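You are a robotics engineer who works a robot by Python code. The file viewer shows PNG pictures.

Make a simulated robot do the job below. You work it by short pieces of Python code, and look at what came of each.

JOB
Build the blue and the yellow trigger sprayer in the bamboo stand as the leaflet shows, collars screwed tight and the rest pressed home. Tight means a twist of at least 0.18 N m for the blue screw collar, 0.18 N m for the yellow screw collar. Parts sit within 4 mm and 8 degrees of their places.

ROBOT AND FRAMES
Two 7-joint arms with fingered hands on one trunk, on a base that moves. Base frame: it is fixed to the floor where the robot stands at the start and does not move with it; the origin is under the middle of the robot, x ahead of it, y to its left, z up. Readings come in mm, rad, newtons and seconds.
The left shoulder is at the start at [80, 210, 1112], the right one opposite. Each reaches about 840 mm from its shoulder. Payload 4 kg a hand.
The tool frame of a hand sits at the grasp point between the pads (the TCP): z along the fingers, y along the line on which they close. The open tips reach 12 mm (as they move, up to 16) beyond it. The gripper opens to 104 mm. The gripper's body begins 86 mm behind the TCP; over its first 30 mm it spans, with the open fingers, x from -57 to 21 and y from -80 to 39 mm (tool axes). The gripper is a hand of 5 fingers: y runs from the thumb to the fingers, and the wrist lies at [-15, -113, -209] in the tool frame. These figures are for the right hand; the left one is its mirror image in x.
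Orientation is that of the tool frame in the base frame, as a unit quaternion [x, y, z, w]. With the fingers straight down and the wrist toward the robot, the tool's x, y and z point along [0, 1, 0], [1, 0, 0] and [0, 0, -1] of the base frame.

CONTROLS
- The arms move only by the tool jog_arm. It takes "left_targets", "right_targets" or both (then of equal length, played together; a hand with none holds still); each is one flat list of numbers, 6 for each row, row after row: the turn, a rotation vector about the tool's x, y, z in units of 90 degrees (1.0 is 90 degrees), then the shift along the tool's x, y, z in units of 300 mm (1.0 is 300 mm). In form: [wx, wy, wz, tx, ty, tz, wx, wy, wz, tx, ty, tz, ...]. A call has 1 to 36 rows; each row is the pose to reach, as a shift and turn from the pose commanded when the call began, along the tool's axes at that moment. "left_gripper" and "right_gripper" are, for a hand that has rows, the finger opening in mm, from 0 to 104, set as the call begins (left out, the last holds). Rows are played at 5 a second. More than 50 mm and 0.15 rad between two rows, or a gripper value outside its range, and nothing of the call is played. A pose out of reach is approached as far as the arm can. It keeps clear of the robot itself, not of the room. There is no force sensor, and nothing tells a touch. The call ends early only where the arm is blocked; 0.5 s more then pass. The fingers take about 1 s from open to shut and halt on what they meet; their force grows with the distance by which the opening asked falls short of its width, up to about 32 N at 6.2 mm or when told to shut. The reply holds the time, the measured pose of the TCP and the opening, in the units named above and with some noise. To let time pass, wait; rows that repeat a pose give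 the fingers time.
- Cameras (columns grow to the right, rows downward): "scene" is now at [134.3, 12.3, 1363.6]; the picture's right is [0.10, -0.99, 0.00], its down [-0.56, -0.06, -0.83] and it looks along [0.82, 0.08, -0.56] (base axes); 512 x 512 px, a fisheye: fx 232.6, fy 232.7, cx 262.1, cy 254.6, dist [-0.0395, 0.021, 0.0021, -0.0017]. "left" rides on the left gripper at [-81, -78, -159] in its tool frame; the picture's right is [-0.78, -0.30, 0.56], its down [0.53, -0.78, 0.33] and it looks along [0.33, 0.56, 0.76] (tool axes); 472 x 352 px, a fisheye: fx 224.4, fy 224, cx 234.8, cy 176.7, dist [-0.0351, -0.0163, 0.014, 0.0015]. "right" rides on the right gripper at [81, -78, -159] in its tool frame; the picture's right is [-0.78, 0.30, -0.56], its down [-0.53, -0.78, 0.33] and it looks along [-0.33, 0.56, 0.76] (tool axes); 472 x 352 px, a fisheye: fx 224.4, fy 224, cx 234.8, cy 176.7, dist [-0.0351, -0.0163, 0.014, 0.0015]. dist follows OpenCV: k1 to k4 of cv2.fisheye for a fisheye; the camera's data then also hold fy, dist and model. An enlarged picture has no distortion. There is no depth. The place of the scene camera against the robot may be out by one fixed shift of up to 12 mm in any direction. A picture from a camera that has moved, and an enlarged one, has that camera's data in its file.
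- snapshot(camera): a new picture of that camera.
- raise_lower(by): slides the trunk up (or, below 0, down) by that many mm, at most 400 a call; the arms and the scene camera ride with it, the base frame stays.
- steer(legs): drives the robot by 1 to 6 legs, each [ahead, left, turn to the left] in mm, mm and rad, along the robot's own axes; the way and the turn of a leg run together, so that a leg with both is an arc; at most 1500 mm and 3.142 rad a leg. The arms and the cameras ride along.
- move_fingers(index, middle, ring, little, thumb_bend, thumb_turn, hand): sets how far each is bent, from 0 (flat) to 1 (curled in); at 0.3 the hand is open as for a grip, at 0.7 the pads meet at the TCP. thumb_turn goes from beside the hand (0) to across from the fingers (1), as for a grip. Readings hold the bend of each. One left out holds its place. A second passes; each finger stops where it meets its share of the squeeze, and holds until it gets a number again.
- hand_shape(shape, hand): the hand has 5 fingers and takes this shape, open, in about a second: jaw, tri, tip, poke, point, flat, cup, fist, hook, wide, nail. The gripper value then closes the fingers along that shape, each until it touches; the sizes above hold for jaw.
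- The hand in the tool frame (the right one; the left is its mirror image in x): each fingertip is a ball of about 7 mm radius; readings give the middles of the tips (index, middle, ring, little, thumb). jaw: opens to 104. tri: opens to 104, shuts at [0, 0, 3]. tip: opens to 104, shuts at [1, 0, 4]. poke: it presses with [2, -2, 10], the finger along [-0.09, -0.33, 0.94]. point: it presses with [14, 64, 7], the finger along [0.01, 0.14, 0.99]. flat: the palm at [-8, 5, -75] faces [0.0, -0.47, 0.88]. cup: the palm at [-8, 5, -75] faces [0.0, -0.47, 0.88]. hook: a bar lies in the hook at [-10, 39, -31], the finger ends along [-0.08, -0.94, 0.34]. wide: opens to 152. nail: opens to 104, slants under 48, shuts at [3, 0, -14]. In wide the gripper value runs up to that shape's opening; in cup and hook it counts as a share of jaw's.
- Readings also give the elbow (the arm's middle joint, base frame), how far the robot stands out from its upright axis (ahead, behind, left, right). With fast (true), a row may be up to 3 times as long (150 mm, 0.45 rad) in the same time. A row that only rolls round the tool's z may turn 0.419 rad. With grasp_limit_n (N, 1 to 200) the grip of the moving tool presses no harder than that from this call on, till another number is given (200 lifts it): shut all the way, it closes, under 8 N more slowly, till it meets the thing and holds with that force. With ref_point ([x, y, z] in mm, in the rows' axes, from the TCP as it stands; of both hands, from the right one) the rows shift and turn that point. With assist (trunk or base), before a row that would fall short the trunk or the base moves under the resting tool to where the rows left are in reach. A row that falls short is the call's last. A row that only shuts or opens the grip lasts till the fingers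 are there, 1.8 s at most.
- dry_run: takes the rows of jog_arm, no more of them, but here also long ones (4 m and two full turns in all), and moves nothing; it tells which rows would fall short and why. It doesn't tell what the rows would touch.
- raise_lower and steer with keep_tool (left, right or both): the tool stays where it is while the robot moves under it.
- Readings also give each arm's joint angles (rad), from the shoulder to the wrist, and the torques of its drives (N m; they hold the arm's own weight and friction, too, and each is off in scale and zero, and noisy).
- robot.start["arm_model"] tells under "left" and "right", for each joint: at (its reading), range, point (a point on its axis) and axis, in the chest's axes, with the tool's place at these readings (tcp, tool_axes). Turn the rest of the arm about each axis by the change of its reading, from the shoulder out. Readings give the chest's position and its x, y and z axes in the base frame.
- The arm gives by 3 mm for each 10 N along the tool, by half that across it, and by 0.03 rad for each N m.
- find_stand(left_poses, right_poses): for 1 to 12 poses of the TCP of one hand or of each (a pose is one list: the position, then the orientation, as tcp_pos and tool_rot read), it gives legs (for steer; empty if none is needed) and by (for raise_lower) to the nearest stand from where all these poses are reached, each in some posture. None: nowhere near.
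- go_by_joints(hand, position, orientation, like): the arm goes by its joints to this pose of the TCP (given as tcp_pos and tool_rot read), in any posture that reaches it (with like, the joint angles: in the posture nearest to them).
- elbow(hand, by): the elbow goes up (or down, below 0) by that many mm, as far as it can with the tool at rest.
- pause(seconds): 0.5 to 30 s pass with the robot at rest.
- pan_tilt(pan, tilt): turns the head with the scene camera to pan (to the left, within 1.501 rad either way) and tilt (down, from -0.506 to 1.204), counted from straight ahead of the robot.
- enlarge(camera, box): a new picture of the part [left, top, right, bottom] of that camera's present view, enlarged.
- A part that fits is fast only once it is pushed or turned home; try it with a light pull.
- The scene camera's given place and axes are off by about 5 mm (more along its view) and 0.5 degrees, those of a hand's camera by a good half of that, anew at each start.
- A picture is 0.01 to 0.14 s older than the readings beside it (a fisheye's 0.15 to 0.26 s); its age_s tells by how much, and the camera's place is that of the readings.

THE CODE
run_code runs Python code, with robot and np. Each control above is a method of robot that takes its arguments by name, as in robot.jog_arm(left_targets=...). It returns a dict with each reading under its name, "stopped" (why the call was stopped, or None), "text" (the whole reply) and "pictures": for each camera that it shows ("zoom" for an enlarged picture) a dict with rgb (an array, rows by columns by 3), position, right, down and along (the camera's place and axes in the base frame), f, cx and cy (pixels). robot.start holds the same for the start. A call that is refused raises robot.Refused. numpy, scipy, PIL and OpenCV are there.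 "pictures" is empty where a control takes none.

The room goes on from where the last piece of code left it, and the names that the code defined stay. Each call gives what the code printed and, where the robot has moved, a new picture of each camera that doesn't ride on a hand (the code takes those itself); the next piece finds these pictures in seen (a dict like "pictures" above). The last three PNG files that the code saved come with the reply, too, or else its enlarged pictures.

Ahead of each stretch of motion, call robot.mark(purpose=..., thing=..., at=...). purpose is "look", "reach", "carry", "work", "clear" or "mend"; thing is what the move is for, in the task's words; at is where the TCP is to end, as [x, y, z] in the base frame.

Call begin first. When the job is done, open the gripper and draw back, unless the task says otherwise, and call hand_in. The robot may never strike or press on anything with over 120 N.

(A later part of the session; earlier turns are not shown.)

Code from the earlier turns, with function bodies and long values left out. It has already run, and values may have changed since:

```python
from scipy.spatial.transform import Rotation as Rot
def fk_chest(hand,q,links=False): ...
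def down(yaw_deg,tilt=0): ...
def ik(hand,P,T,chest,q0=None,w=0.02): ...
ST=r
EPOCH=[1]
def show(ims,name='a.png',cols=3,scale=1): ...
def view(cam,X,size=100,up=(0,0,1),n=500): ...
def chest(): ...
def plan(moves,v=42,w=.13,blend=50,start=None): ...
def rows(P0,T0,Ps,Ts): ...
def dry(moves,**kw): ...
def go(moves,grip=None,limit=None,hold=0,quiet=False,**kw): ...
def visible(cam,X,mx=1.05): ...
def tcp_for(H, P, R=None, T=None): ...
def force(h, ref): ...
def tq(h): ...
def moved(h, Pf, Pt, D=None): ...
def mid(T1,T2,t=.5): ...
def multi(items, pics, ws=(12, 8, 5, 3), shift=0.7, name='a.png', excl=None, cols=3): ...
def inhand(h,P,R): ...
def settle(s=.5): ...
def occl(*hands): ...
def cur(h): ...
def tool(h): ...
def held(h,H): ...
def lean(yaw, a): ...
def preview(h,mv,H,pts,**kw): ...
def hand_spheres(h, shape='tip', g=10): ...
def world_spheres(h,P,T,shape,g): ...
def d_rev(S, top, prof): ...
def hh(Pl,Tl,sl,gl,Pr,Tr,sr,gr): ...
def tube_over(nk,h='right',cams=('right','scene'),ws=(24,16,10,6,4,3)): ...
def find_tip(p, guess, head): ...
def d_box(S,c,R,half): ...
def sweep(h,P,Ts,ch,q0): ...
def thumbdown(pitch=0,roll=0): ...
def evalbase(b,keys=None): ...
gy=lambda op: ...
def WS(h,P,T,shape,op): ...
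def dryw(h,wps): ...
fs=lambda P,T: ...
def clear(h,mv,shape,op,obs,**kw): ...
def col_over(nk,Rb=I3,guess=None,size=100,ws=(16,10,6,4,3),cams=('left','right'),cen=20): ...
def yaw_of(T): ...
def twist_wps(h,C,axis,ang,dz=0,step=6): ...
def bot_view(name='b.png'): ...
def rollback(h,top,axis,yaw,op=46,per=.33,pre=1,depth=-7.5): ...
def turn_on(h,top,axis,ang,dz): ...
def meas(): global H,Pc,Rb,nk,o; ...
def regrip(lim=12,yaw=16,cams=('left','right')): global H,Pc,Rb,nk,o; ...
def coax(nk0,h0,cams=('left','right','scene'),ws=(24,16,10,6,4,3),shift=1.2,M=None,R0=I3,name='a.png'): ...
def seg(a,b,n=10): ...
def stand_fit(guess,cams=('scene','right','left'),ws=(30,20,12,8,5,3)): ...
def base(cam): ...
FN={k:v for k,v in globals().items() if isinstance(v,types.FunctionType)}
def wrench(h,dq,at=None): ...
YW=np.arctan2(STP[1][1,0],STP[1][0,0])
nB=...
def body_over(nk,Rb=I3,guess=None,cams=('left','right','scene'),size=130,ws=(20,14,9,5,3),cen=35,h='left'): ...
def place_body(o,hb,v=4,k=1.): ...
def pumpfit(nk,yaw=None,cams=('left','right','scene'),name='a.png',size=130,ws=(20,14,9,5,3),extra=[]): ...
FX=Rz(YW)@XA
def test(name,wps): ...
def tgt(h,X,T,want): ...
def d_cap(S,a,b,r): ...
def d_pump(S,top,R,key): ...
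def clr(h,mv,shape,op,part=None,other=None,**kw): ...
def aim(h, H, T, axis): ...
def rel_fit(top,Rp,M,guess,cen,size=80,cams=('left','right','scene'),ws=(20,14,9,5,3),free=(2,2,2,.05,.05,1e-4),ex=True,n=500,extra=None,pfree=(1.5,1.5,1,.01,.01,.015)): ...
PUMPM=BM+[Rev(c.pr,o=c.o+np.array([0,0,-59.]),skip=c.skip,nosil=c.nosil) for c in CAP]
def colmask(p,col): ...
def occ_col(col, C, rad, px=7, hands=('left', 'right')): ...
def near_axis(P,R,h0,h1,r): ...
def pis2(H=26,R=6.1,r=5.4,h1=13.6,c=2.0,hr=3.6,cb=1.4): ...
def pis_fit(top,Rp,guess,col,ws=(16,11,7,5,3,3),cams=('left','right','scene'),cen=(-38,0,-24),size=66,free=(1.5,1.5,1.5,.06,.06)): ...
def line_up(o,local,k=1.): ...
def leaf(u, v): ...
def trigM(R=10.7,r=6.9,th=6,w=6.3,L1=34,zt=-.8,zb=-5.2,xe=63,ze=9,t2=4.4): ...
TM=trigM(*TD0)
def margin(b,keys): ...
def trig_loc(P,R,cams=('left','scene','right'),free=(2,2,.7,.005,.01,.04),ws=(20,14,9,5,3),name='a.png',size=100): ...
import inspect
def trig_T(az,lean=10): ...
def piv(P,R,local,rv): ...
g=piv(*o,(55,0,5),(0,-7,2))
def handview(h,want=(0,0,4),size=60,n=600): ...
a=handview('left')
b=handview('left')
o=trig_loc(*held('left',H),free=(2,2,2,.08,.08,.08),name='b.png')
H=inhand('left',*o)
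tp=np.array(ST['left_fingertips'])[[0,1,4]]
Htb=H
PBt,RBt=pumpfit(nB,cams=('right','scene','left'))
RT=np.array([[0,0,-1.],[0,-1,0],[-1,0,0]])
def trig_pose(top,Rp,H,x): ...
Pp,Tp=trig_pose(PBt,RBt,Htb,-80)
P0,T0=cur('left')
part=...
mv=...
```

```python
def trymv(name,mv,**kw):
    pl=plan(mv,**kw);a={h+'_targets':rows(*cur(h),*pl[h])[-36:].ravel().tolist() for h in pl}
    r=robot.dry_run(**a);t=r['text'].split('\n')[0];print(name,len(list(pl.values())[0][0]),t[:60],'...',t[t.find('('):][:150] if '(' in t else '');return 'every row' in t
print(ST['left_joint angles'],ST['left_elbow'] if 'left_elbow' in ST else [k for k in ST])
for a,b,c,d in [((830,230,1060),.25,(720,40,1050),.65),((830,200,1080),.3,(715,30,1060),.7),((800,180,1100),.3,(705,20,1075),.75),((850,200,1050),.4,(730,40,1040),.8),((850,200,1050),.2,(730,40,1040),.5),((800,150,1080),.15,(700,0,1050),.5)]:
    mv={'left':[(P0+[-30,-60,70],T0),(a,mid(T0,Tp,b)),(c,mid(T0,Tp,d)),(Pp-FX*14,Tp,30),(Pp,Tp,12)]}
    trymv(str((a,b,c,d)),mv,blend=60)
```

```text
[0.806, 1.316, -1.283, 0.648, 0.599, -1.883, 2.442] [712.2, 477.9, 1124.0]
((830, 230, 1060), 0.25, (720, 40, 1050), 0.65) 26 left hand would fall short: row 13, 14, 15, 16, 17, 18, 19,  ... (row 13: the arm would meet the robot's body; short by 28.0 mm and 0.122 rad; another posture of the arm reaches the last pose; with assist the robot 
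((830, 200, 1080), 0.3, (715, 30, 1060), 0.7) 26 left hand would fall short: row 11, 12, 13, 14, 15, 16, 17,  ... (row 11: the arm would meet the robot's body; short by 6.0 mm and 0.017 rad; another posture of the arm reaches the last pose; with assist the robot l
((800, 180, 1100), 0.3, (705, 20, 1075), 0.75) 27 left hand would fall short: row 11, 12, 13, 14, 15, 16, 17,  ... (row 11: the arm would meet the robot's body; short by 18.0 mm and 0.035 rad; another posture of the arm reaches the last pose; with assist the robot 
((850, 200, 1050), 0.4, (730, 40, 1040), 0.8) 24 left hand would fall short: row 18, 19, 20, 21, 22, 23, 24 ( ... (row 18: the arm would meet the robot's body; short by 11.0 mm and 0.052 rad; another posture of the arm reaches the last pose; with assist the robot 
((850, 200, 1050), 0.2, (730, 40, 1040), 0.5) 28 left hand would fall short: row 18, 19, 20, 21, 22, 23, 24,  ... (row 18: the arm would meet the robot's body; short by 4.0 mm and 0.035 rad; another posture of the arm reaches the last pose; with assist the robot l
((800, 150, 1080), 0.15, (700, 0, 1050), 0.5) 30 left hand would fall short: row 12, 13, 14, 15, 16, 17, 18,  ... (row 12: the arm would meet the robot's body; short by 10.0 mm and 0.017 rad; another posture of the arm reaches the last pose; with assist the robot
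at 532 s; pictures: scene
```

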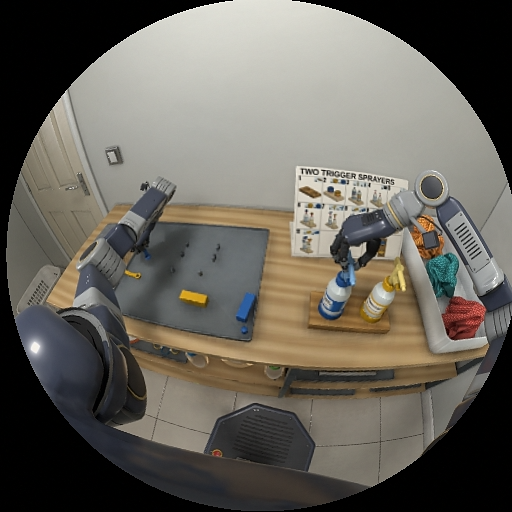

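```python
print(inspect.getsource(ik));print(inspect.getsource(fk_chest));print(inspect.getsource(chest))
am=robot.start['arm_model']['left'];print([ (j['range']) for j in am['joints']] if 'joints' in am else am)
print(chest());print({k:v for k,v in ST.items() if k not in('pictures','text')})
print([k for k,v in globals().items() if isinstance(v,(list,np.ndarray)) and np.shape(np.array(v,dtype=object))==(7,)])
```

```text
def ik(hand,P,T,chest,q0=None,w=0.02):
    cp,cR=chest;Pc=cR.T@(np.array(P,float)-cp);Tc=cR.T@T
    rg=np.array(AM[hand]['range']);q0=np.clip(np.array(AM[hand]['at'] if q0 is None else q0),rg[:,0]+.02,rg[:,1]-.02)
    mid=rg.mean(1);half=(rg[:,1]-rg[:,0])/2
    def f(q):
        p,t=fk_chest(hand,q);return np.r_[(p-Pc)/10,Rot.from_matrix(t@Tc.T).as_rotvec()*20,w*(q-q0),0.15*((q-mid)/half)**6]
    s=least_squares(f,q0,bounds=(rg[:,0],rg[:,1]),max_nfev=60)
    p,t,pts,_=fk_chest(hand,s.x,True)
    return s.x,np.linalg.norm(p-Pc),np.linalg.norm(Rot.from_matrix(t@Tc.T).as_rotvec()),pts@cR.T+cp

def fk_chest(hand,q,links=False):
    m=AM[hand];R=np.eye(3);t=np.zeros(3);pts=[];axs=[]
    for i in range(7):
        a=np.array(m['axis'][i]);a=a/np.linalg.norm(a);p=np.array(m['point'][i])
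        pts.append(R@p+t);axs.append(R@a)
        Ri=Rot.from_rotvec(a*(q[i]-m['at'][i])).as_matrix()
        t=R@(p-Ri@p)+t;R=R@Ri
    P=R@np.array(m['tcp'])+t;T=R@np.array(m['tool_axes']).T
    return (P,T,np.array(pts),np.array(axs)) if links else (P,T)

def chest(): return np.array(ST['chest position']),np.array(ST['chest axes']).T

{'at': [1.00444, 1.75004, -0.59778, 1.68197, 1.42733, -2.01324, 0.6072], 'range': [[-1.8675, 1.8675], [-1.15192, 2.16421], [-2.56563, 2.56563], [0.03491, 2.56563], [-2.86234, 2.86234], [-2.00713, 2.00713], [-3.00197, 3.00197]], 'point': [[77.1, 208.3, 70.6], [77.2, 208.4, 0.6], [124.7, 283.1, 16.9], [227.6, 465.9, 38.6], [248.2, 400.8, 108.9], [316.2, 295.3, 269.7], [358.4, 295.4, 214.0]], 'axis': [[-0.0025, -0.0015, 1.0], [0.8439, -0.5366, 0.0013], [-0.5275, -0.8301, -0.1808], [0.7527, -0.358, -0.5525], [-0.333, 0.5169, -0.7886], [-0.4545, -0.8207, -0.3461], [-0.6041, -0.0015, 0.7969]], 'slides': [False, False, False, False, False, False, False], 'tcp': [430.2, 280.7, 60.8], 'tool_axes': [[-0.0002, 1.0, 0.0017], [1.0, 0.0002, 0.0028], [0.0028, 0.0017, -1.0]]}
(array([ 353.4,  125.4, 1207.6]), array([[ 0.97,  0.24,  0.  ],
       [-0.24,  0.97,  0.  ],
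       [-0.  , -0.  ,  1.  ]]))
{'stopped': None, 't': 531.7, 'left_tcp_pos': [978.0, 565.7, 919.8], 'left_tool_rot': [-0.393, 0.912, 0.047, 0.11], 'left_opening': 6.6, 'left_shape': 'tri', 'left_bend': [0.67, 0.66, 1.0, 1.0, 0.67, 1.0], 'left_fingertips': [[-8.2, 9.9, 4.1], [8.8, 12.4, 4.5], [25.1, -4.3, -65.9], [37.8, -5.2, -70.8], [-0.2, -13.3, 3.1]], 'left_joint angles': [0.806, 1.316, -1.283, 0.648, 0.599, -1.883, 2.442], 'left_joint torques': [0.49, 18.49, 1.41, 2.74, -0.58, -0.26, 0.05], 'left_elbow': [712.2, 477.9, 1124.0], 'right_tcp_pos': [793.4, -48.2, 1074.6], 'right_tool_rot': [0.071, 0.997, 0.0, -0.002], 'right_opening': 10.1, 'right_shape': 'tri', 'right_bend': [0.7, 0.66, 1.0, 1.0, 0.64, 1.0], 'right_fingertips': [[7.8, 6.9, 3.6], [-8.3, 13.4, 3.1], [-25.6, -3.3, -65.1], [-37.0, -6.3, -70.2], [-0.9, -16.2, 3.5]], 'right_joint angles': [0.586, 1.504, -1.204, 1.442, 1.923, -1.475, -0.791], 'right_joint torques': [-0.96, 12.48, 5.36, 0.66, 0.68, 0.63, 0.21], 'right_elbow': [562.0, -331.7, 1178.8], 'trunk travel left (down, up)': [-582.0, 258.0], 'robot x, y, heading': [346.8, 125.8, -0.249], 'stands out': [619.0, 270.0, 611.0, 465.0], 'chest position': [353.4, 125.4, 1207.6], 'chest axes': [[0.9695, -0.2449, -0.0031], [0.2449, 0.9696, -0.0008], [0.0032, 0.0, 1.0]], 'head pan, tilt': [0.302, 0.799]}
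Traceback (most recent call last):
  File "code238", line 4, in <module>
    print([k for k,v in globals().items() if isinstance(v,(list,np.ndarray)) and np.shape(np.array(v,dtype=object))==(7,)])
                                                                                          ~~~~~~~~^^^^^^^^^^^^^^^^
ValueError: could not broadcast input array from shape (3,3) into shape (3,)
at 532 s; pictures: none, as the robot has not moved
```

```python
Hr=inhand('right',PBt,RBt)
tp=np.array(ST['right_fingertips'])[[0,1,4]];print('tips in pump frame',(tp-Hr[0])@Hr[1])
ims=[view(c,PBt+[0,0,-12],80,n=700) for c in('right','scene','left') if visible(c,PBt,1.1)]
show([i['rgb'] for i in ims],'a.png',2);print(tq('right'))
```

```text
in hand [-3.65 -0.22 -9.26] z [ -1.06   0.78 -99.99] x [-99.82   5.92   1.1 ]
tips in pump frame [[-10.86   7.88 -12.92]
 [  5.59  13.41 -12.2 ]
 [ -3.55 -15.7  -12.91]]
[-0.96 12.48  5.36  0.66  0.68  0.63  0.21]
at 532 s; pictures: a.png
```

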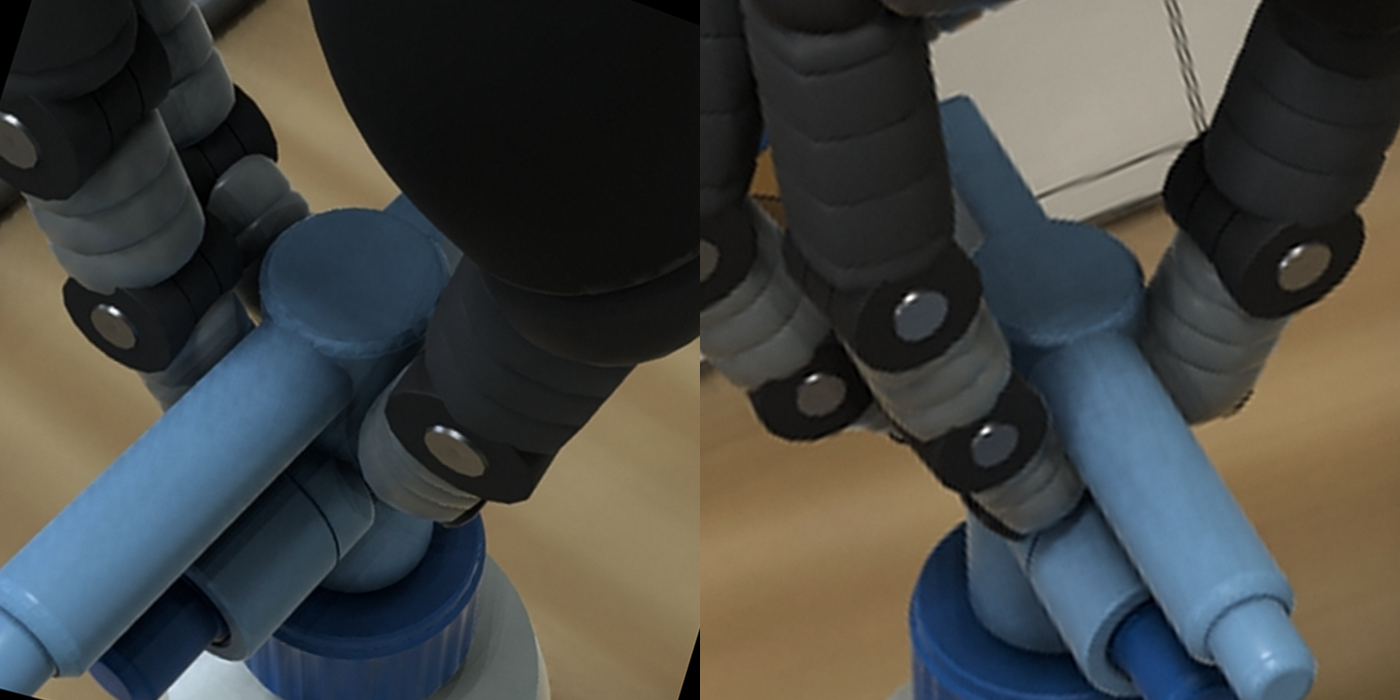

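```python
cp,cR=chest()
def wristc(p,t,ch=None):
    c,R=ch or chest();return R.T@(p+t@np.array([15,-113,-209.])-c)
def trace(mv,ch=None,**kw):
    pl=plan(mv,**kw);q=np.array(ST['left_joint angles']);ch=ch or chest()
    for i,(p,t) in enumerate(zip(*pl['left'])):
        q,e,er,pts=ik('left',p,t,ch,q,w=.3);print(i+1,p.round(),'wr',wristc(p,t,ch).round(),'q',q.round(2),'elb',(ch[1].T@(pts[3]-ch[0])).round(),round(e,1))
mv={'left':[(P0+[-30,-60,70],T0),((850,200,1050),mid(T0,Tp,.4)),((730,40,1040),mid(T0,Tp,.8)),(Pp-FX*14,Tp,30),(Pp,Tp,12)]}
trace(mv,blend=60)
```

```text
1 [971. 553. 936.] wr [561. 455. -70.] q [ 0.82  1.34 -1.31  0.71  0.65 -1.94  2.48] elb [262. 434. -73.] 0.0
2 [958. 527. 965.] wr [555. 427. -40.] q [ 0.86  1.44 -1.48  0.87  0.88 -2.01  2.6 ] elb [256. 447. -40.] 0.1
3 [945. 495. 988.] wr [550. 401. -13.] q [ 0.87  1.58 -1.65  0.98  1.2  -2.01  2.77] elb [254. 451.   6.] 0.0
4 [ 932.  457. 1000.] wr [544. 380.   8.] q [ 0.87  1.66 -1.71  1.05  1.44 -2.    2.94] elb [253. 450.  32.] 0.0
5 [ 919.  419. 1008.] wr [537. 363.  24.] q [ 0.75  2.   -2.27  1.12  2.12 -1.67  3.  ] elb [262. 400. 139.] 0.2
6 [ 907.  380. 1015.] wr [528. 345.  38.] q [ 0.62  2.16 -2.54  1.19  2.48 -1.51  3.  ] elb [265. 357. 183.] 0.3
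7 [ 895.  341. 1023.] wr [516. 328.  50.] q [ 0.6   2.16 -2.55  1.17  2.63 -1.54  3.  ] elb [268. 353. 183.] 10.2
8 [ 883.  303. 1030.] wr [502. 309.  60.] q [ 0.58  2.16 -2.56  1.15  2.79 -1.54  3.  ] elb [270. 349. 183.] 20.4
9 [ 870.  264. 1038.] wr [486. 290.  67.] q [ 0.65  2.16 -2.47  1.22  2.86 -1.47  3.  ] elb [260. 364. 182.] 28.4
10 [ 858.  228. 1044.] wr [467. 272.  71.] q [ 0.83  2.16 -2.27  1.41  2.86 -1.3   3.  ] elb [228. 397. 180.] 32.6
11 [ 844.  199. 1047.] wr [444. 258.  69.] q [ 1.    2.16 -2.13  1.63  2.86 -1.07  3.  ] elb [193. 422. 178.] 36.1
12 [ 829.  174. 1048.] wr [418. 246.  63.] q [ 1.13  2.15 -2.05  1.83  2.86 -0.84  3.  ] elb [165. 438. 174.] 40.6
13 [ 815.  153. 1047.] wr [390. 236.  53.] q [ 1.24  2.04 -2.01  1.99  2.86 -0.61  3.  ] elb [146. 463. 145.] 43.4
14 [ 799.  133. 1046.] wr [361. 223.  40.] q [ 1.29  1.92 -2.03  2.14  2.86 -0.35  3.  ] elb [137. 482. 111.] 43.8
15 [ 784.  112. 1045.] wr [332. 209.  26.] q [ 1.29  1.78 -2.07  2.27  2.86 -0.08  3.  ] elb [140. 493.  74.] 41.9
16 [ 769.   92. 1043.] wr [303. 191.  10.] q [ 1.24  1.64 -2.12  2.36  2.86  0.2   3.  ] elb [159. 496.  31.] 37.8
17 [ 754.   72. 1042.] wr [274. 170.  -7.] q [ 1.13  1.48 -2.16  2.42  2.86  0.49  3.  ] elb [190. 487. -16.] 32.1
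18 [ 740.   52. 1041.] wr [247. 147. -25.] q [ 0.99  1.31 -2.15  2.44  2.86  0.76  3.  ] elb [225. 462. -65.] 25.0
19 [ 728.   31. 1039.] wr [223. 121. -45.] q [ 0.81  1.16 -2.09  2.43  2.86  1.    3.  ] elb [ 257.  423. -109.] 17.2
20 [ 718.   11. 1037.] wr [201.  93. -65.] q [ 0.96  0.07 -1.89  2.38  2.86  1.19  1.95] elb [  78.  242. -298.] 8.3
21 [ 709.   -9. 1034.] wr [183.  62. -85.] q [ 0.95  0.11 -1.94  2.33  2.8   1.08  2.12] elb [  87.  253. -297.] 0.0
22 [ 700.  -30. 1032.] wr [ 167.   28. -106.] q [ 0.87  0.08 -2.02  2.23  2.48  1.02  2.38] elb [  84.  244. -298.] 0.0
23 [ 704.  -42. 1031.] wr [ 167.   10. -117.] q [ 0.85  0.01 -2.    2.16  2.35  0.96  2.46] elb [  71.  229. -299.] 0.0
24 [ 709.  -43. 1031.] wr [ 173.   10. -117.] q [ 0.85 -0.01 -1.97  2.15  2.37  0.93  2.43] elb [  68.  225. -299.] 0.0
at 532 s; pictures: none, as the robot has not moved
```

```python
def unwind(P0,T0,Pp,Tp,via,ret=14):
    w=[]
    for P,yaw,k in via:
        Td=down(yaw);Tk=down(-97)
        D=Rot.from_rotvec(Rot.from_matrix(Tp@Tk.T).as_rotvec()*k).as_matrix();w.append((np.array(P,float),D@Td))
    return w+[(Pp-FX*ret,Tp,30),(Pp,Tp,12)]
via=[(P0+[-25,-50,60],115,0),((880,340,1020),40,0.05),((790,160,1040),-40,.3),((715,30,1035),-85,.75)]
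mv={'left':unwind(P0,T0,Pp,Tp,via)}
trymv('long way',mv,blend=60);trace(mv,blend=60)
```

```text
long way 37 left hand would fall short: row 26, 27, 28, 29, 30, 31, 32,  ... (row 26: the arm would meet the robot's body; short by 9.0 mm and 2.67 rad; another posture of the arm reaches the last pose; with assist the robot lo
1 [974. 559. 929.] wr [561. 463. -76.] q [ 0.81  1.33 -1.32  0.68  0.64 -1.9   2.4 ] elb [263. 433. -74.] 0.0
2 [967. 545. 946.] wr [555. 451. -56.] q [ 0.85  1.37 -1.37  0.78  0.73 -1.94  2.32] elb [255. 443. -61.] 0.0
3 [960. 531. 962.] wr [549. 438. -38.] q [ 0.89  1.43 -1.45  0.88  0.84 -1.97  2.25] elb [249. 451. -43.] 0.0
4 [952. 515. 974.] wr [539. 421. -24.] q [ 0.92  1.49 -1.53  0.99  0.95 -1.96  2.22] elb [241. 459. -23.] 0.0
5 [945. 498. 983.] wr [526. 400. -14.] q [ 0.96  1.56 -1.61  1.11  1.05 -1.93  2.2 ] elb [233. 465.  -2.] 0.0
6 [938. 481. 988.] wr [510. 377.  -9.] q [ 0.99  1.62 -1.67  1.24  1.12 -1.87  2.19] elb [225. 469.  17.] 0.0
7 [931. 464. 992.] wr [492. 355.  -6.] q [ 1.01  1.67 -1.72  1.37  1.16 -1.82  2.18] elb [218. 472.  34.] 0.0
8 [924. 447. 996.] wr [474. 335.  -2.] q [ 1.03  1.71 -1.74  1.48  1.18 -1.77  2.16] elb [212. 473.  47.] 0.0
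9 [ 917.  430. 1000.] wr [455. 317.   1.] q [ 1.05  1.75 -1.75  1.58  1.18 -1.72  2.13] elb [206. 474.  58.] 0.0
10 [ 910.  413. 1004.] wr [437. 301.   4.] q [ 1.07  1.78 -1.75  1.68  1.16 -1.68  2.1 ] elb [200. 475.  66.] 0.0
11 [ 903.  396. 1008.] wr [419. 286.   7.] q [ 1.09  1.79 -1.74  1.76  1.15 -1.64  2.06] elb [195. 476.  71.] 0.0
12 [ 896.  379. 1011.] wr [402. 274.  10.] q [ 1.1   1.8  -1.72  1.84  1.12 -1.6   2.01] elb [190. 477.  74.] 0.0
13 [ 888.  362. 1015.] wr [384. 262.  11.] q [ 1.12  1.81 -1.7   1.92  1.09 -1.57  1.96] elb [186. 479.  75.] 0.0
14 [ 881.  345. 1018.] wr [367. 251.  12.] q [ 1.13  1.81 -1.68  1.99  1.05 -1.54  1.91] elb [183. 480.  74.] 0.0
15 [ 873.  328. 1020.] wr [351. 241.  12.] q [ 1.14  1.81 -1.67  2.06  1.01 -1.51  1.86] elb [181. 481.  73.] 0.0
16 [ 866.  312. 1023.] wr [335. 232.  11.] q [ 1.15  1.8  -1.66  2.12  0.96 -1.48  1.81] elb [179. 482.  71.] 0.0
17 [ 858.  295. 1025.] wr [319. 224.   8.] q [ 1.15  1.79 -1.65  2.18  0.91 -1.45  1.77] elb [179. 483.  68.] 0.0
18 [ 850.  279. 1027.] wr [304. 217.   6.] q [ 1.15  1.78 -1.65  2.24  0.85 -1.42  1.72] elb [179. 484.  66.] 0.0
19 [ 841.  263. 1029.] wr [290. 211.   3.] q [ 1.15  1.77 -1.65  2.29  0.8  -1.38  1.66] elb [179. 484.  63.] 0.0
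20 [ 833.  247. 1030.] wr [278. 207.   0.] q [ 1.15  1.76 -1.66  2.33  0.74 -1.34  1.61] elb [180. 485.  60.] 0.0
21 [ 825.  231. 1032.] wr [268. 203.  -2.] q [ 1.14  1.75 -1.66  2.36  0.69 -1.3   1.54] elb [181. 485.  57.] 0.0
22 [ 817.  214. 1034.] wr [260. 200.  -4.] q [ 1.14  1.74 -1.67  2.39  0.65 -1.24  1.48] elb [182. 485.  54.] 0.0
23 [ 809.  198. 1036.] wr [253. 197.  -6.] q [ 1.13  1.74 -1.68  2.42  0.61 -1.19  1.41] elb [185. 484.  53.] 0.0
24 [ 800.  181. 1037.] wr [246. 192.  -9.] q [ 1.1   1.73 -1.7   2.44  0.56 -1.16  1.35] elb [193. 481.  51.] 0.0
25 [ 791.  164. 1038.] wr [239. 184. -13.] q [ 1.06  1.72 -1.72  2.46  0.49 -1.15  1.31] elb [205. 476.  49.] 0.0
26 [ 781.  146. 1038.] wr [232. 174. -18.] q [ 0.99  1.71 -1.75  2.47  0.42 -1.16  1.26] elb [223. 467.  47.] 0.0
27 [ 771.  128. 1038.] wr [224. 161. -25.] q [ 0.9   1.7  -1.79  2.49  0.34 -1.2   1.23] elb [246. 453.  44.] 0.0
28 [ 761.  110. 1038.] wr [214. 147. -32.] q [ 0.79  1.68 -1.84  2.49  0.25 -1.28  1.19] elb [273. 433.  40.] 0.0
29 [ 751.   93. 1037.] wr [205. 133. -41.] q [ 0.67  1.66 -1.89  2.49  0.17 -1.36  1.16] elb [300. 408.  36.] 0.0
30 [ 741.   75. 1037.] wr [196. 119. -49.] q [ 0.55  1.65 -1.94  2.48  0.1  -1.44  1.11] elb [322. 380.  32.] 0.0
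31 [ 731.   58. 1036.] wr [189. 106. -58.] q [ 0.43  1.64 -1.99  2.46  0.05 -1.49  1.05] elb [341. 351.  29.] 0.0
32 [ 722.   39. 1035.] wr [182.  90. -67.] q [ 0.31  1.62 -2.03  2.43  0.01 -1.56  0.98] elb [356. 317.  25.] 0.0
33 [ 713.   18. 1034.] wr [175.  71. -78.] q [ 0.18  1.6  -2.06  2.38 -0.03 -1.63  0.91] elb [369. 279.  19.] 0.0
34 [ 705.   -5. 1033.] wr [168.  47. -92.] q [ 0.04  1.57 -2.08  2.31 -0.05 -1.71  0.83] elb [376. 237.  10.] 0.0
35 [ 699.  -29. 1032.] wr [ 162.   21. -108.] q [-0.09  1.54 -2.1   2.22 -0.08 -1.77  0.75] elb [378. 199.   1.] 0.0
36 [ 704.  -42. 1031.] wr [ 167.   10. -117.] q [-0.11  1.53 -2.11  2.16 -0.1  -1.75  0.7 ] elb [377. 191.  -1.] 0.0
37 [ 709.  -43. 1031.] wr [ 173.   10. -117.] q [-0.09  1.52 -2.1   2.16 -0.12 -1.73  0.68] elb [378. 199.  -3.] 0.0
at 532 s; pictures: scene
```

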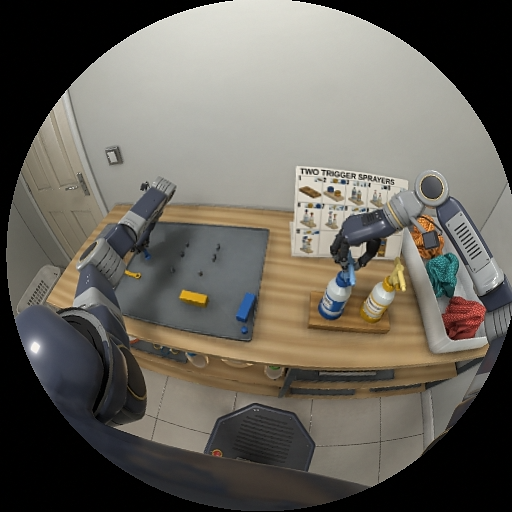

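```python
FN['rows0']=rows
def rows(P0,T0,P,T):
    r=FN['rows0'](P0,T0,P,T).copy();prev=np.zeros(3)
    for i in range(len(r)):
        v=r[i,:3];n=np.linalg.norm(v)
        if n>1e-6:
            c=[v,v-4*v/n];v=min(c,key=lambda u:np.linalg.norm(u-prev))
        r[i,:3]=v;prev=v
    return r
trymv('long way',mv,blend=60,w=.14)
```

```text
long way 34 every row is in reach ...
at 532 s; pictures: scene
```

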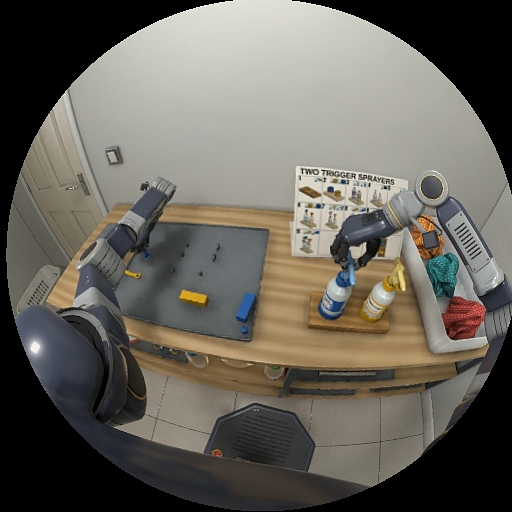

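```python
clr('left',mv,'tri',8,part=part,other=('tri',24),blend=60,w=.14)
pl=plan(mv,blend=60,w=.14);Pq,Tq=pl['left'];print(np.abs(np.diff(Pq,axis=0)).max(),max(np.linalg.norm(Rot.from_matrix(Tq[i+1]@Tq[i].T).as_rotvec()) for i in range(len(Tq)-1)))
r=robot.dry_run(left_targets=rows(*cur('left'),np.r_[Pq[1:],[Pp+FX*22]],np.r_[Tq[1:],[Tp]]).ravel().tolist());print(r['text'])
```

```text
Y [584, 577, 565, 547, 525, 502, 481, 463, 447, 436, 426, 410, 386, 366, 348, 334, 321, 312, 307, 304, 304, 304, 283, 263, 243, 224, 204, 188, 173, 156, 135, 115, 102, 99]
B [465, 455, 442, 424, 402, 379, 359, 342, 328, 316, 308, 288, 267, 247, 230, 218, 206, 199, 195, 195, 197, 182, 163, 144, 124, 105, 87, 75, 63, 52, 33, 16, 10, 4]
hand [424, 409, 394, 373, 349, 324, 303, 285, 269, 256, 246, 232, 209, 188, 170, 158, 152, 151, 156, 164, 171, 149, 128, 111, 97, 89, 82, 73, 67, 52, 47, 56, 56, 50]
low [909, 931, 950, 963, 971, 976, 980, 984, 988, 992, 996, 1000, 1003, 1006, 1009, 1011, 1014, 1016, 1018, 1019, 1021, 1022, 1023, 1023, 1023, 1023, 1023, 1022, 1021, 1013, 994, 974, 964, 964]
26.187599003157615 0.13821754024508537
every row is in reach
left fingertips at the last pose, as now bent (base frame): [[732.0, -56.0, 1019.0], [736.0, -57.0, 1035.0], [676.0, -32.0, 1067.0], [673.0, -30.0, 1080.0], [735.0, -32.0, 1025.0]]
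at 532 s; pictures: scene
```

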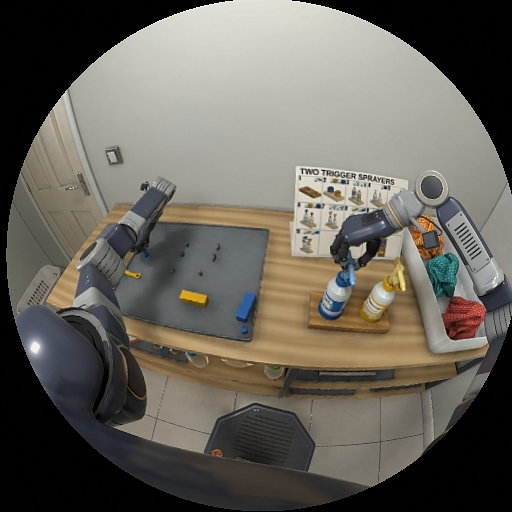

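```python
go(mv,blend=60,w=.14);settle()
print(ST['left_opening'],ST['left_joint angles'],ST['left_elbow'])
def trig_rel(top,Rp,guess,cen=(-55,0,-22),size=110,free=(2,2,2,.06,.06,.06),**kw):
    o,H=rel_fit(top,Rp,TM,guess,cen,size=size,free=free,n=600,**kw)
    print('pump yaw err %.1f'%np.degrees(np.arctan2(o[0][1][1,0],o[0][1][0,0])-YW));return o,H
o,H=trig_rel(PBt,RBt,held('left',Htb))
```

```text
left t 539.5 rows 34 at [ 707.95  -41.28 1026.11] err [-1.53  1.61 -4.86] rot [ 3.45 -1.42 -0.35] open 6.7
6.7 [-0.187, 1.627, -2.208, 2.149, -0.024, -1.758, 0.84] [758.0, 196.2, 1239.4]
0 [ 797.17  -51.88 1085.53] z [ 0.64 -1.41 99.99] x [99.52 -9.76 -0.77] rel [0. 0. 0.] sd [0.45 0.42 0.28]
1 [ 717.03  -43.96 1075.96] z [-99.55   9.23   2.26] x [ -1.83   4.69 -99.87] rel [-80.14   7.92  -9.57] sd [0.44 0.42 0.29]
inl [93, 374, 468] sh [-0.62  0.14 -0.51  1.46 -0.06  0.07]
in pump frame [-80.46  -0.08 -10.19] z [-99.99  -0.51   1.49] x [ -1.51   3.15 -99.94]
 in hand [49.83  6.1  -3.97] z [-24.29  -0.06 -97.01] x [-96.16 -13.13  24.08]
pump yaw err 1.3
at 540 s; pictures: scene, a.png
```

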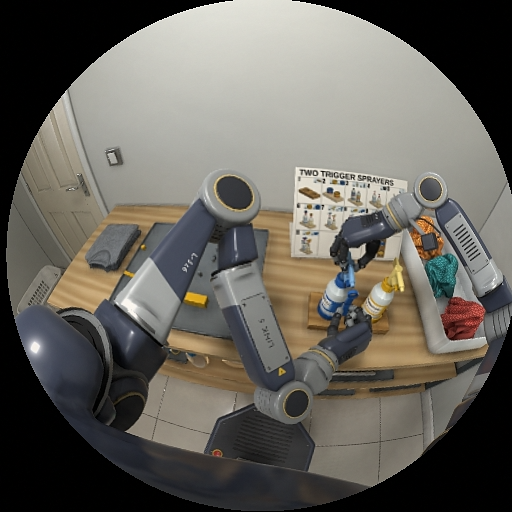

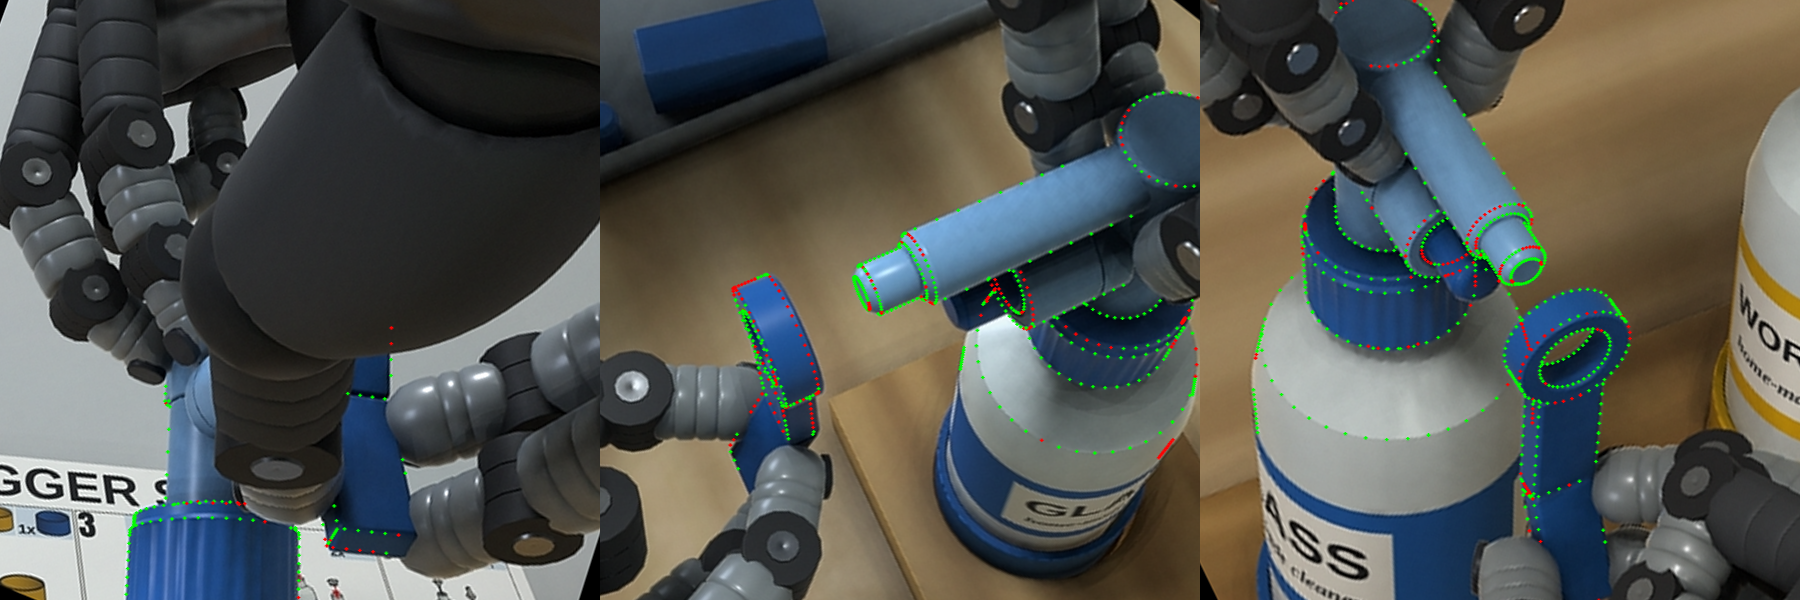

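```python
def trig_to(o,local,k=1.):
    (top,Rp),(P,R)=o;D=Rot.from_rotvec(Rot.from_matrix(Rp@RT@R.T).as_rotvec()*k).as_matrix()
    return moved('left',P,top+Rp@np.array(local,float),D)
robot.mark(purpose='carry',thing='blue trigger',at=[738,-45,1030])
P,T=trig_to(o,(-68.5,0,-6.7));go({'left':[(P,T,6)]});settle()
o,H=trig_rel(*o[0],held('left',H),cen=(-50,0,-18),size=90)
```

```text
left t 541.0 rows 3 at [ 721.37  -46.26 1030.87] err [ 0.98 -2.24  1.13] rot [5.46 3.38 0.03] open 7.3
0 [ 796.57  -52.41 1085.33] z [ 0.45 -1.38 99.99] x [99.55 -9.44 -0.58] rel [0. 0. 0.] sd [0.44 0.42 0.29]
1 [ 728.35  -44.98 1080.39] z [-99.81   6.21   0.13] x [ -0.07   1.   -99.99] rel [-68.22   7.43  -4.94] sd [0.43 0.43 0.3 ]
inl [74, 348, 288] sh [ 0.28 -0.32 -0.5   0.61 -0.86  0.02]
in pump frame [-68.59   0.89  -5.35] z [-99.95  -3.24  -0.4 ] x [   0.41   -0.34 -100.  ]
 in hand [49.54  3.63 -5.74] z [-25.63   3.36 -96.6 ] x [-96.03 -12.28  25.05]
pump yaw err 1.5
at 542 s; pictures: scene, a.png
```

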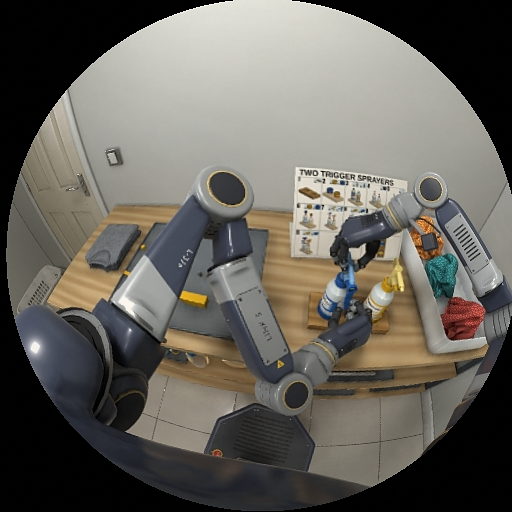

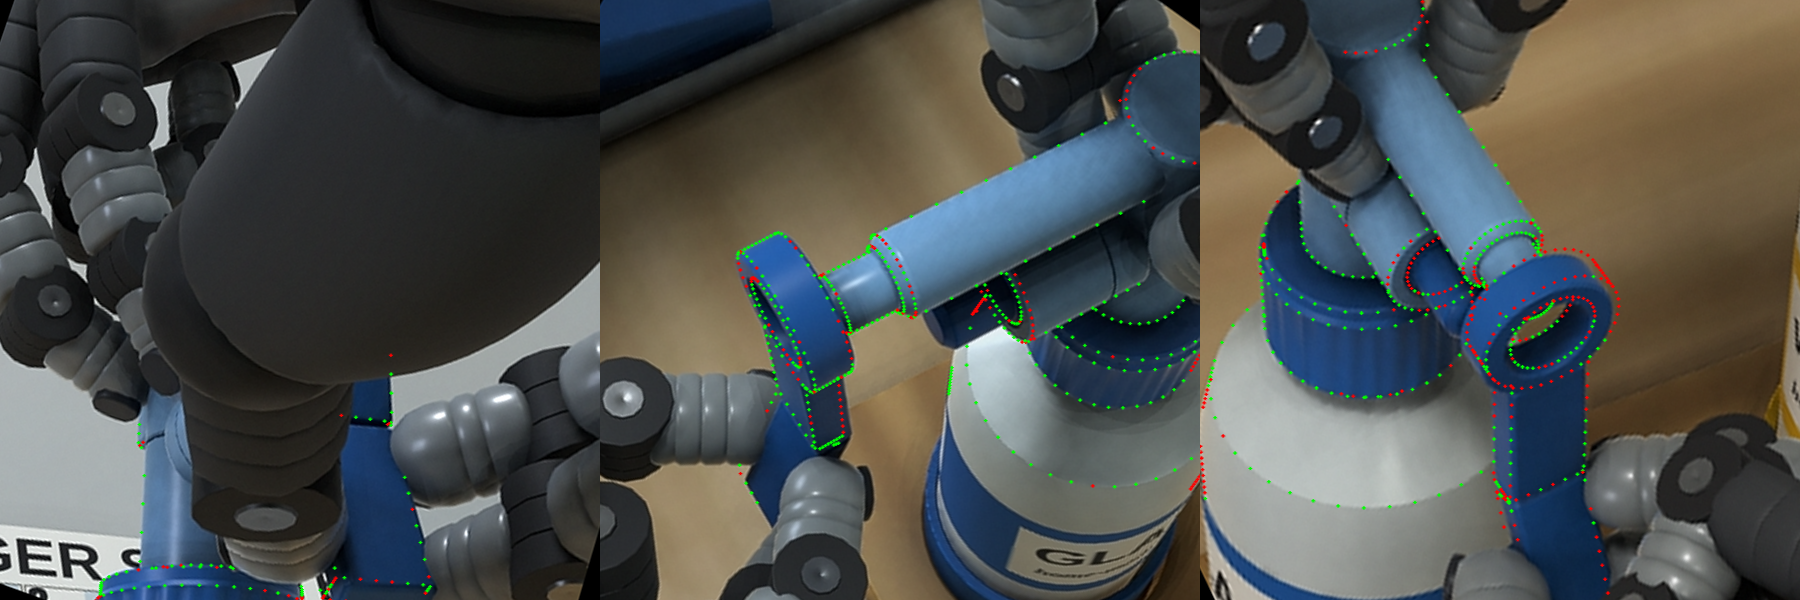

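```python
def ring_fit(o,size=64,cen=(-54,0,-12),ws=(16,11,7,5,3,3),cams=('right','scene'),extra=None,M=None):
    (top,Rp),g=o;M=M or TM
    pcs=[view(c,top+Rp@np.array(cen,float),size,n=700) for c in cams];ring_fit.pics=pcs
    for w in(ws,ws[2:]):
        q=multi([(PUMPM+(extra or []),top,Rp,(1.5,1.5,1,.006,.006,.01)),(M,g[0],g[1],(2,2,2,.03,.03,.03))],pcs,ws=w,shift=.8,excl=occl('left','right'),cols=len(cams));(top,Rp),g=q
    print('in pump frame',Rp.T@(g[0]-top),'z',Rp.T@g[1][:,2]*100,'x',Rp.T@g[1][:,0]*100)
    return q,inhand('left',*g)
o2,H2=ring_fit([o[0],(o[1][0]+[0,.8,-.8],o[0][1]@RT)])
```

```text
0 [ 796.17  -52.25 1085.87] z [ 0.59 -1.52 99.99] x [99.58 -9.17 -0.73] rel [0. 0. 0.] sd [0.5  0.49 0.36]
1 [ 728.22  -44.14 1079.67] z [-99.83   5.89   0.1 ] x [ -0.26  -2.79 -99.96] rel [-67.96   8.11  -6.2 ] sd [0.5  0.49 0.34]
inl [224, 246] sh [ 0.    0.74 -0.96  0.06]
0 [ 795.94  -52.38 1085.92] z [ 0.67 -1.49 99.99] x [99.58 -9.1  -0.8 ] rel [0. 0. 0.] sd [0.52 0.5  0.37]
1 [ 728.18  -44.26 1079.54] z [-99.91   4.08   1.35] x [ -1.49  -3.45 -99.93] rel [-67.76   8.12  -6.38] sd [0.51 0.5  0.35]
inl [222, 146] sh [ 0.14  0.51 -0.48  0.1 ]
in pump frame [-68.17   1.83  -6.95] z [-99.87  -5.02   0.62] x [ -0.37  -4.99 -99.87]
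 in hand [48.75  2.83 -5.77] z [-24.66   5.62 -96.75] x [-96.72  -7.72  24.21]
at 542 s; pictures: a.png
```

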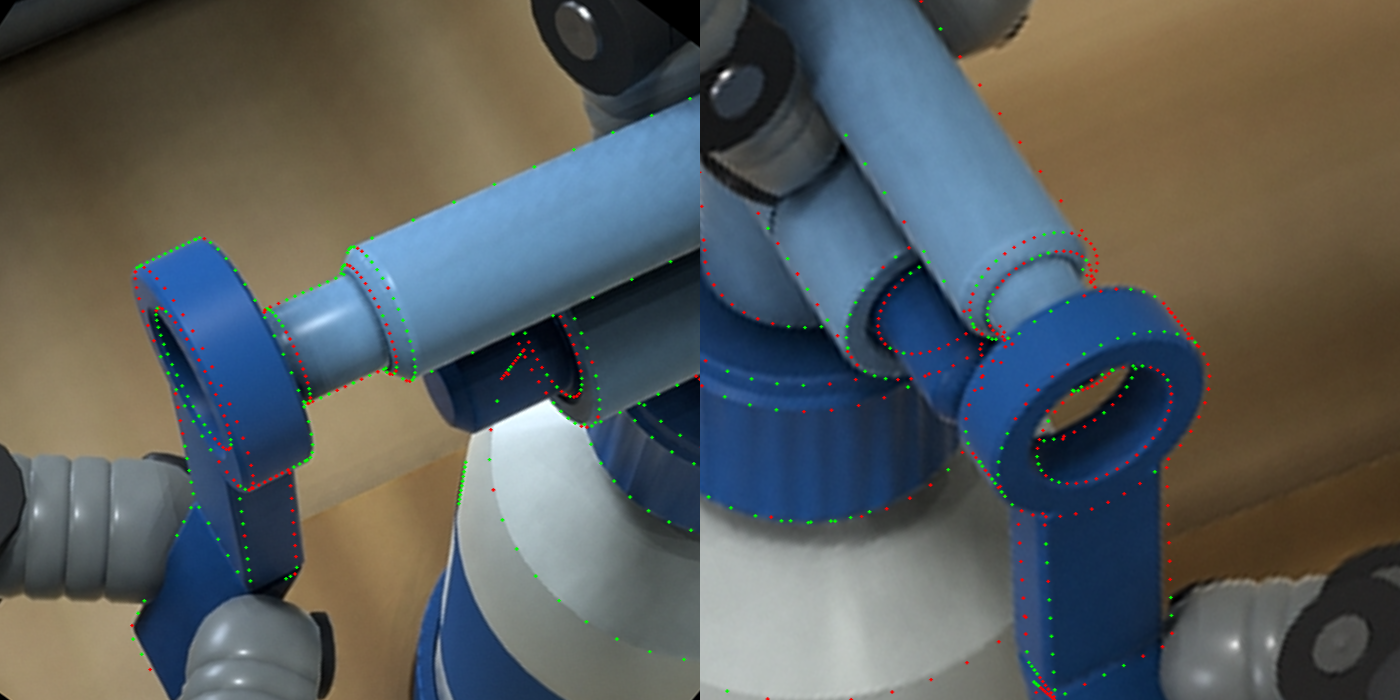

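```python
EPOCH[0]+=1
o2,H2=ring_fit([o[0],(o[1][0]+[0,0,-.5],o[0][1]@RT)],ws=(30,22,16,11,7,5,4),size=70)
```

```text
0 [ 796.08  -52.44 1085.94] z [ 0.4  -1.62 99.99] x [99.56 -9.37 -0.55] rel [0. 0. 0.] sd [0.5  0.49 0.36]
1 [ 728.21  -44.28 1079.71] z [-99.85   5.51   0.33] x [ -0.48  -2.7  -99.96] rel [-67.87   8.16  -6.24] sd [0.49 0.49 0.34]
inl [227, 273] sh [-0.19  0.69 -1.08  0.12]
0 [ 795.9   -52.39 1086.25] z [ 0.38 -1.67 99.99] x [99.56 -9.4  -0.53] rel [0. 0. 0.] sd [0.5  0.49 0.36]
1 [ 728.07  -44.23 1079.95] z [-99.87   5.1    0.27] x [ -0.42  -2.78 -99.96] rel [-67.83   8.15  -6.3 ] sd [0.49 0.48 0.34]
inl [228, 269] sh [-0.01  0.8  -1.12  0.17]
in pump frame [-68.26   1.64  -6.69] z [-99.91  -4.31  -0.19] x [  0.38  -4.43 -99.9 ]
 in hand [49.12  2.87 -5.98] z [-25.6    4.48 -96.56] x [-96.41  -8.5   25.17]
at 542 s; pictures: a.png
```

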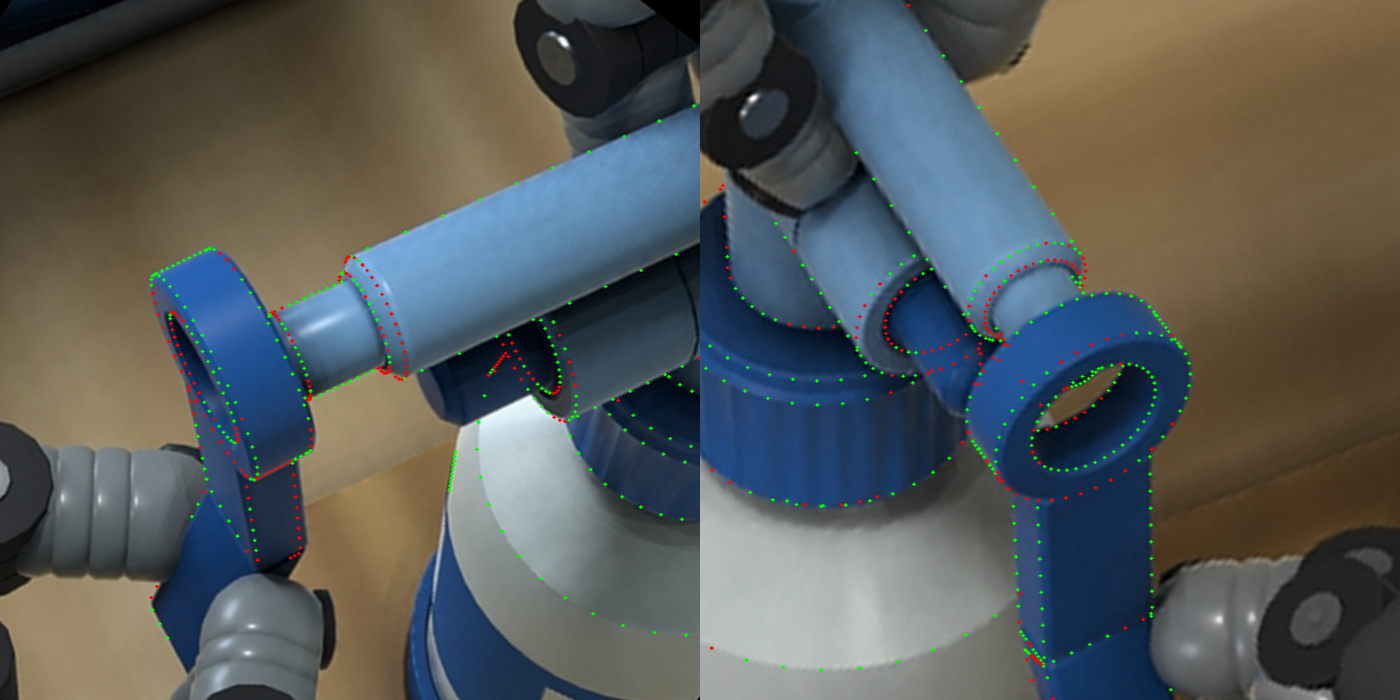

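```python
o=o2;P,T=trig_to(o,(-60,0,-6.7),k=.7);go({'left':[(P,T,4)]});settle()
o,H=ring_fit([o[0],held('left',H2)],ws=(30,22,16,11,7,5,4),size=70)
```

```text
left t 542.6 rows 3 at [ 729.5   -45.15 1030.17] err [ 0.29  1.79 -0.62] rot [-6.49 -6.36 -0.45] open 7.4
0 [ 796.23  -52.03 1086.24] z [ 0.62 -1.29 99.99] x [ 99.47 -10.3   -0.75] rel [0. 0. 0.] sd [0.5  0.49 0.33]
1 [ 736.2   -46.03 1080.27] z [-99.56   9.32  -0.44] x [   0.49    0.46 -100.  ] rel [-60.03   6.01  -5.97] sd [0.49 0.48 0.32]
inl [258, 283] sh [ 0.23  0.9  -1.01  0.03]
0 [ 796.33  -52.06 1086.17] z [ 0.62 -1.2  99.99] x [ 99.47 -10.28  -0.74] rel [0. 0. 0.] sd [0.5  0.49 0.33]
1 [ 736.3   -46.06 1080.22] z [-99.55   9.46  -0.41] x [   0.46    0.49 -100.  ] rel [-60.03   5.99  -5.96] sd [0.49 0.49 0.32]
inl [258, 289] sh [ 0.13  0.88 -0.99  0.08]
in pump frame [-60.28  -0.28  -6.4 ] z [-99.99  -0.83  -1.14] x [  1.15  -0.6  -99.99]
 in hand [49.92  4.41 -5.82] z [-25.68   3.18 -96.59] x [-96.3   -9.33  25.3 ]
at 543 s; pictures: scene, a.png
```

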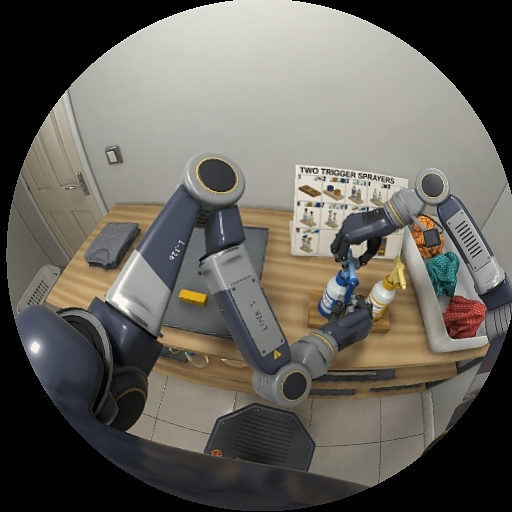

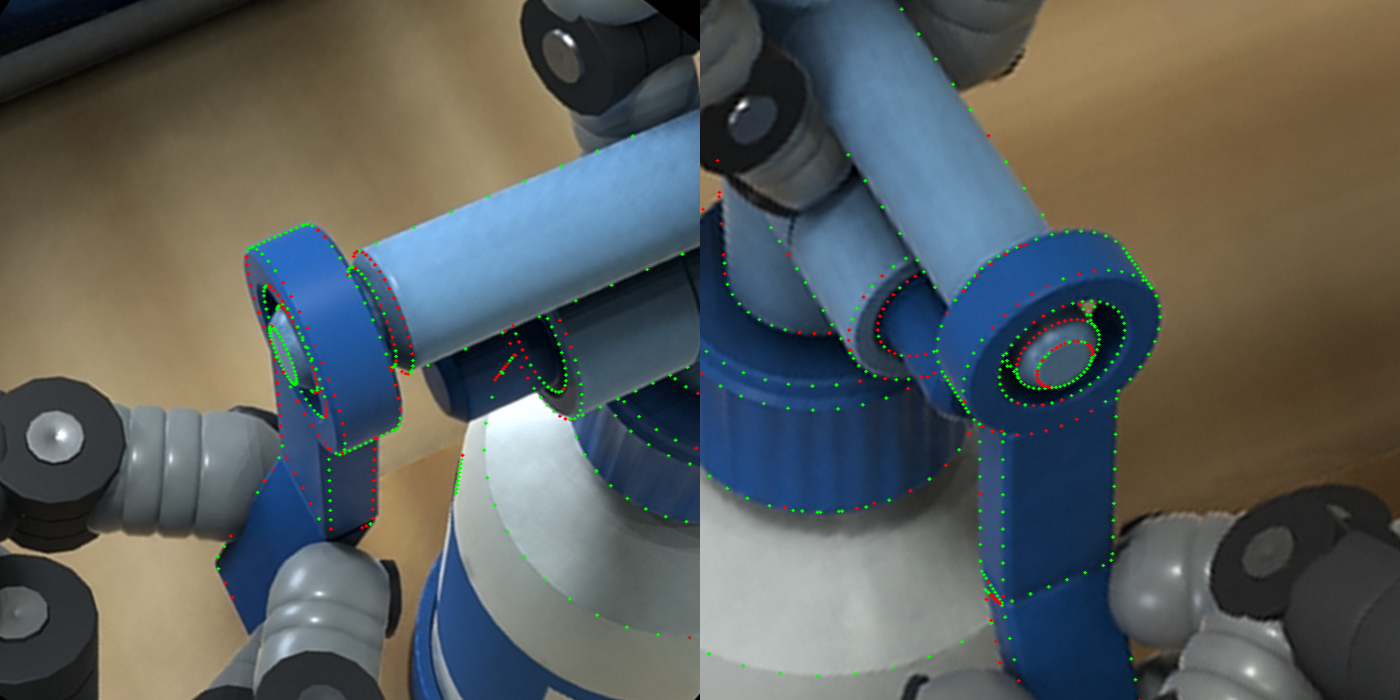

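```python
robot.mark(purpose='work',thing='blue trigger',at=[739,-46,1030])
P,T=trig_to(o,(-50,0,-6.6),k=0);t0=tq('left');go({'left':[(P,T,2.5)]});settle();print(force('left',t0))
o,H=ring_fit([o[0],held('left',H)],ws=(30,22,16,11,7,5,4),size=84,cen=(-48,0,-20))
```

```text
left t 544.6 rows 6 at [ 738.46  -47.24 1030.04] err [-1.29 -1.29  0.08] rot [-0.8  -0.82  0.01] open 7.4
[-0.44 -0.31  0.51]
0 [ 796.7   -52.15 1085.39] z [ 0.76 -1.12 99.99] x [ 99.45 -10.42  -0.87] rel [0. 0. 0.] sd [0.49 0.48 0.3 ]
1 [ 746.33  -46.94 1078.74] z [-99.51   9.89  -0.66] x [   0.73    0.68 -100.  ] rel [-50.37   5.21  -6.66] sd [0.49 0.48 0.3 ]
inl [301, 353] sh [-0.2   0.64 -0.84 -0.08]
0 [ 796.79  -52.15 1085.25] z [ 0.76 -1.12 99.99] x [ 99.45 -10.42  -0.88] rel [0. 0. 0.] sd [0.49 0.48 0.3 ]
1 [ 746.43  -46.93 1078.6 ] z [-99.5    9.93  -0.63] x [   0.7     0.69 -100.  ] rel [-50.37   5.21  -6.65] sd [0.49 0.48 0.3 ]
inl [295, 353] sh [-0.27  0.62 -0.78 -0.11]
in pump frame [-50.58  -0.14  -7.09] z [-99.99  -0.51  -1.5 ] x [  1.5   -0.28 -99.99]
 in hand [49.45  2.95 -4.66] z [-25.8    2.69 -96.58] x [-96.23  -9.63  25.44]
at 545 s; pictures: scene, a.png
```

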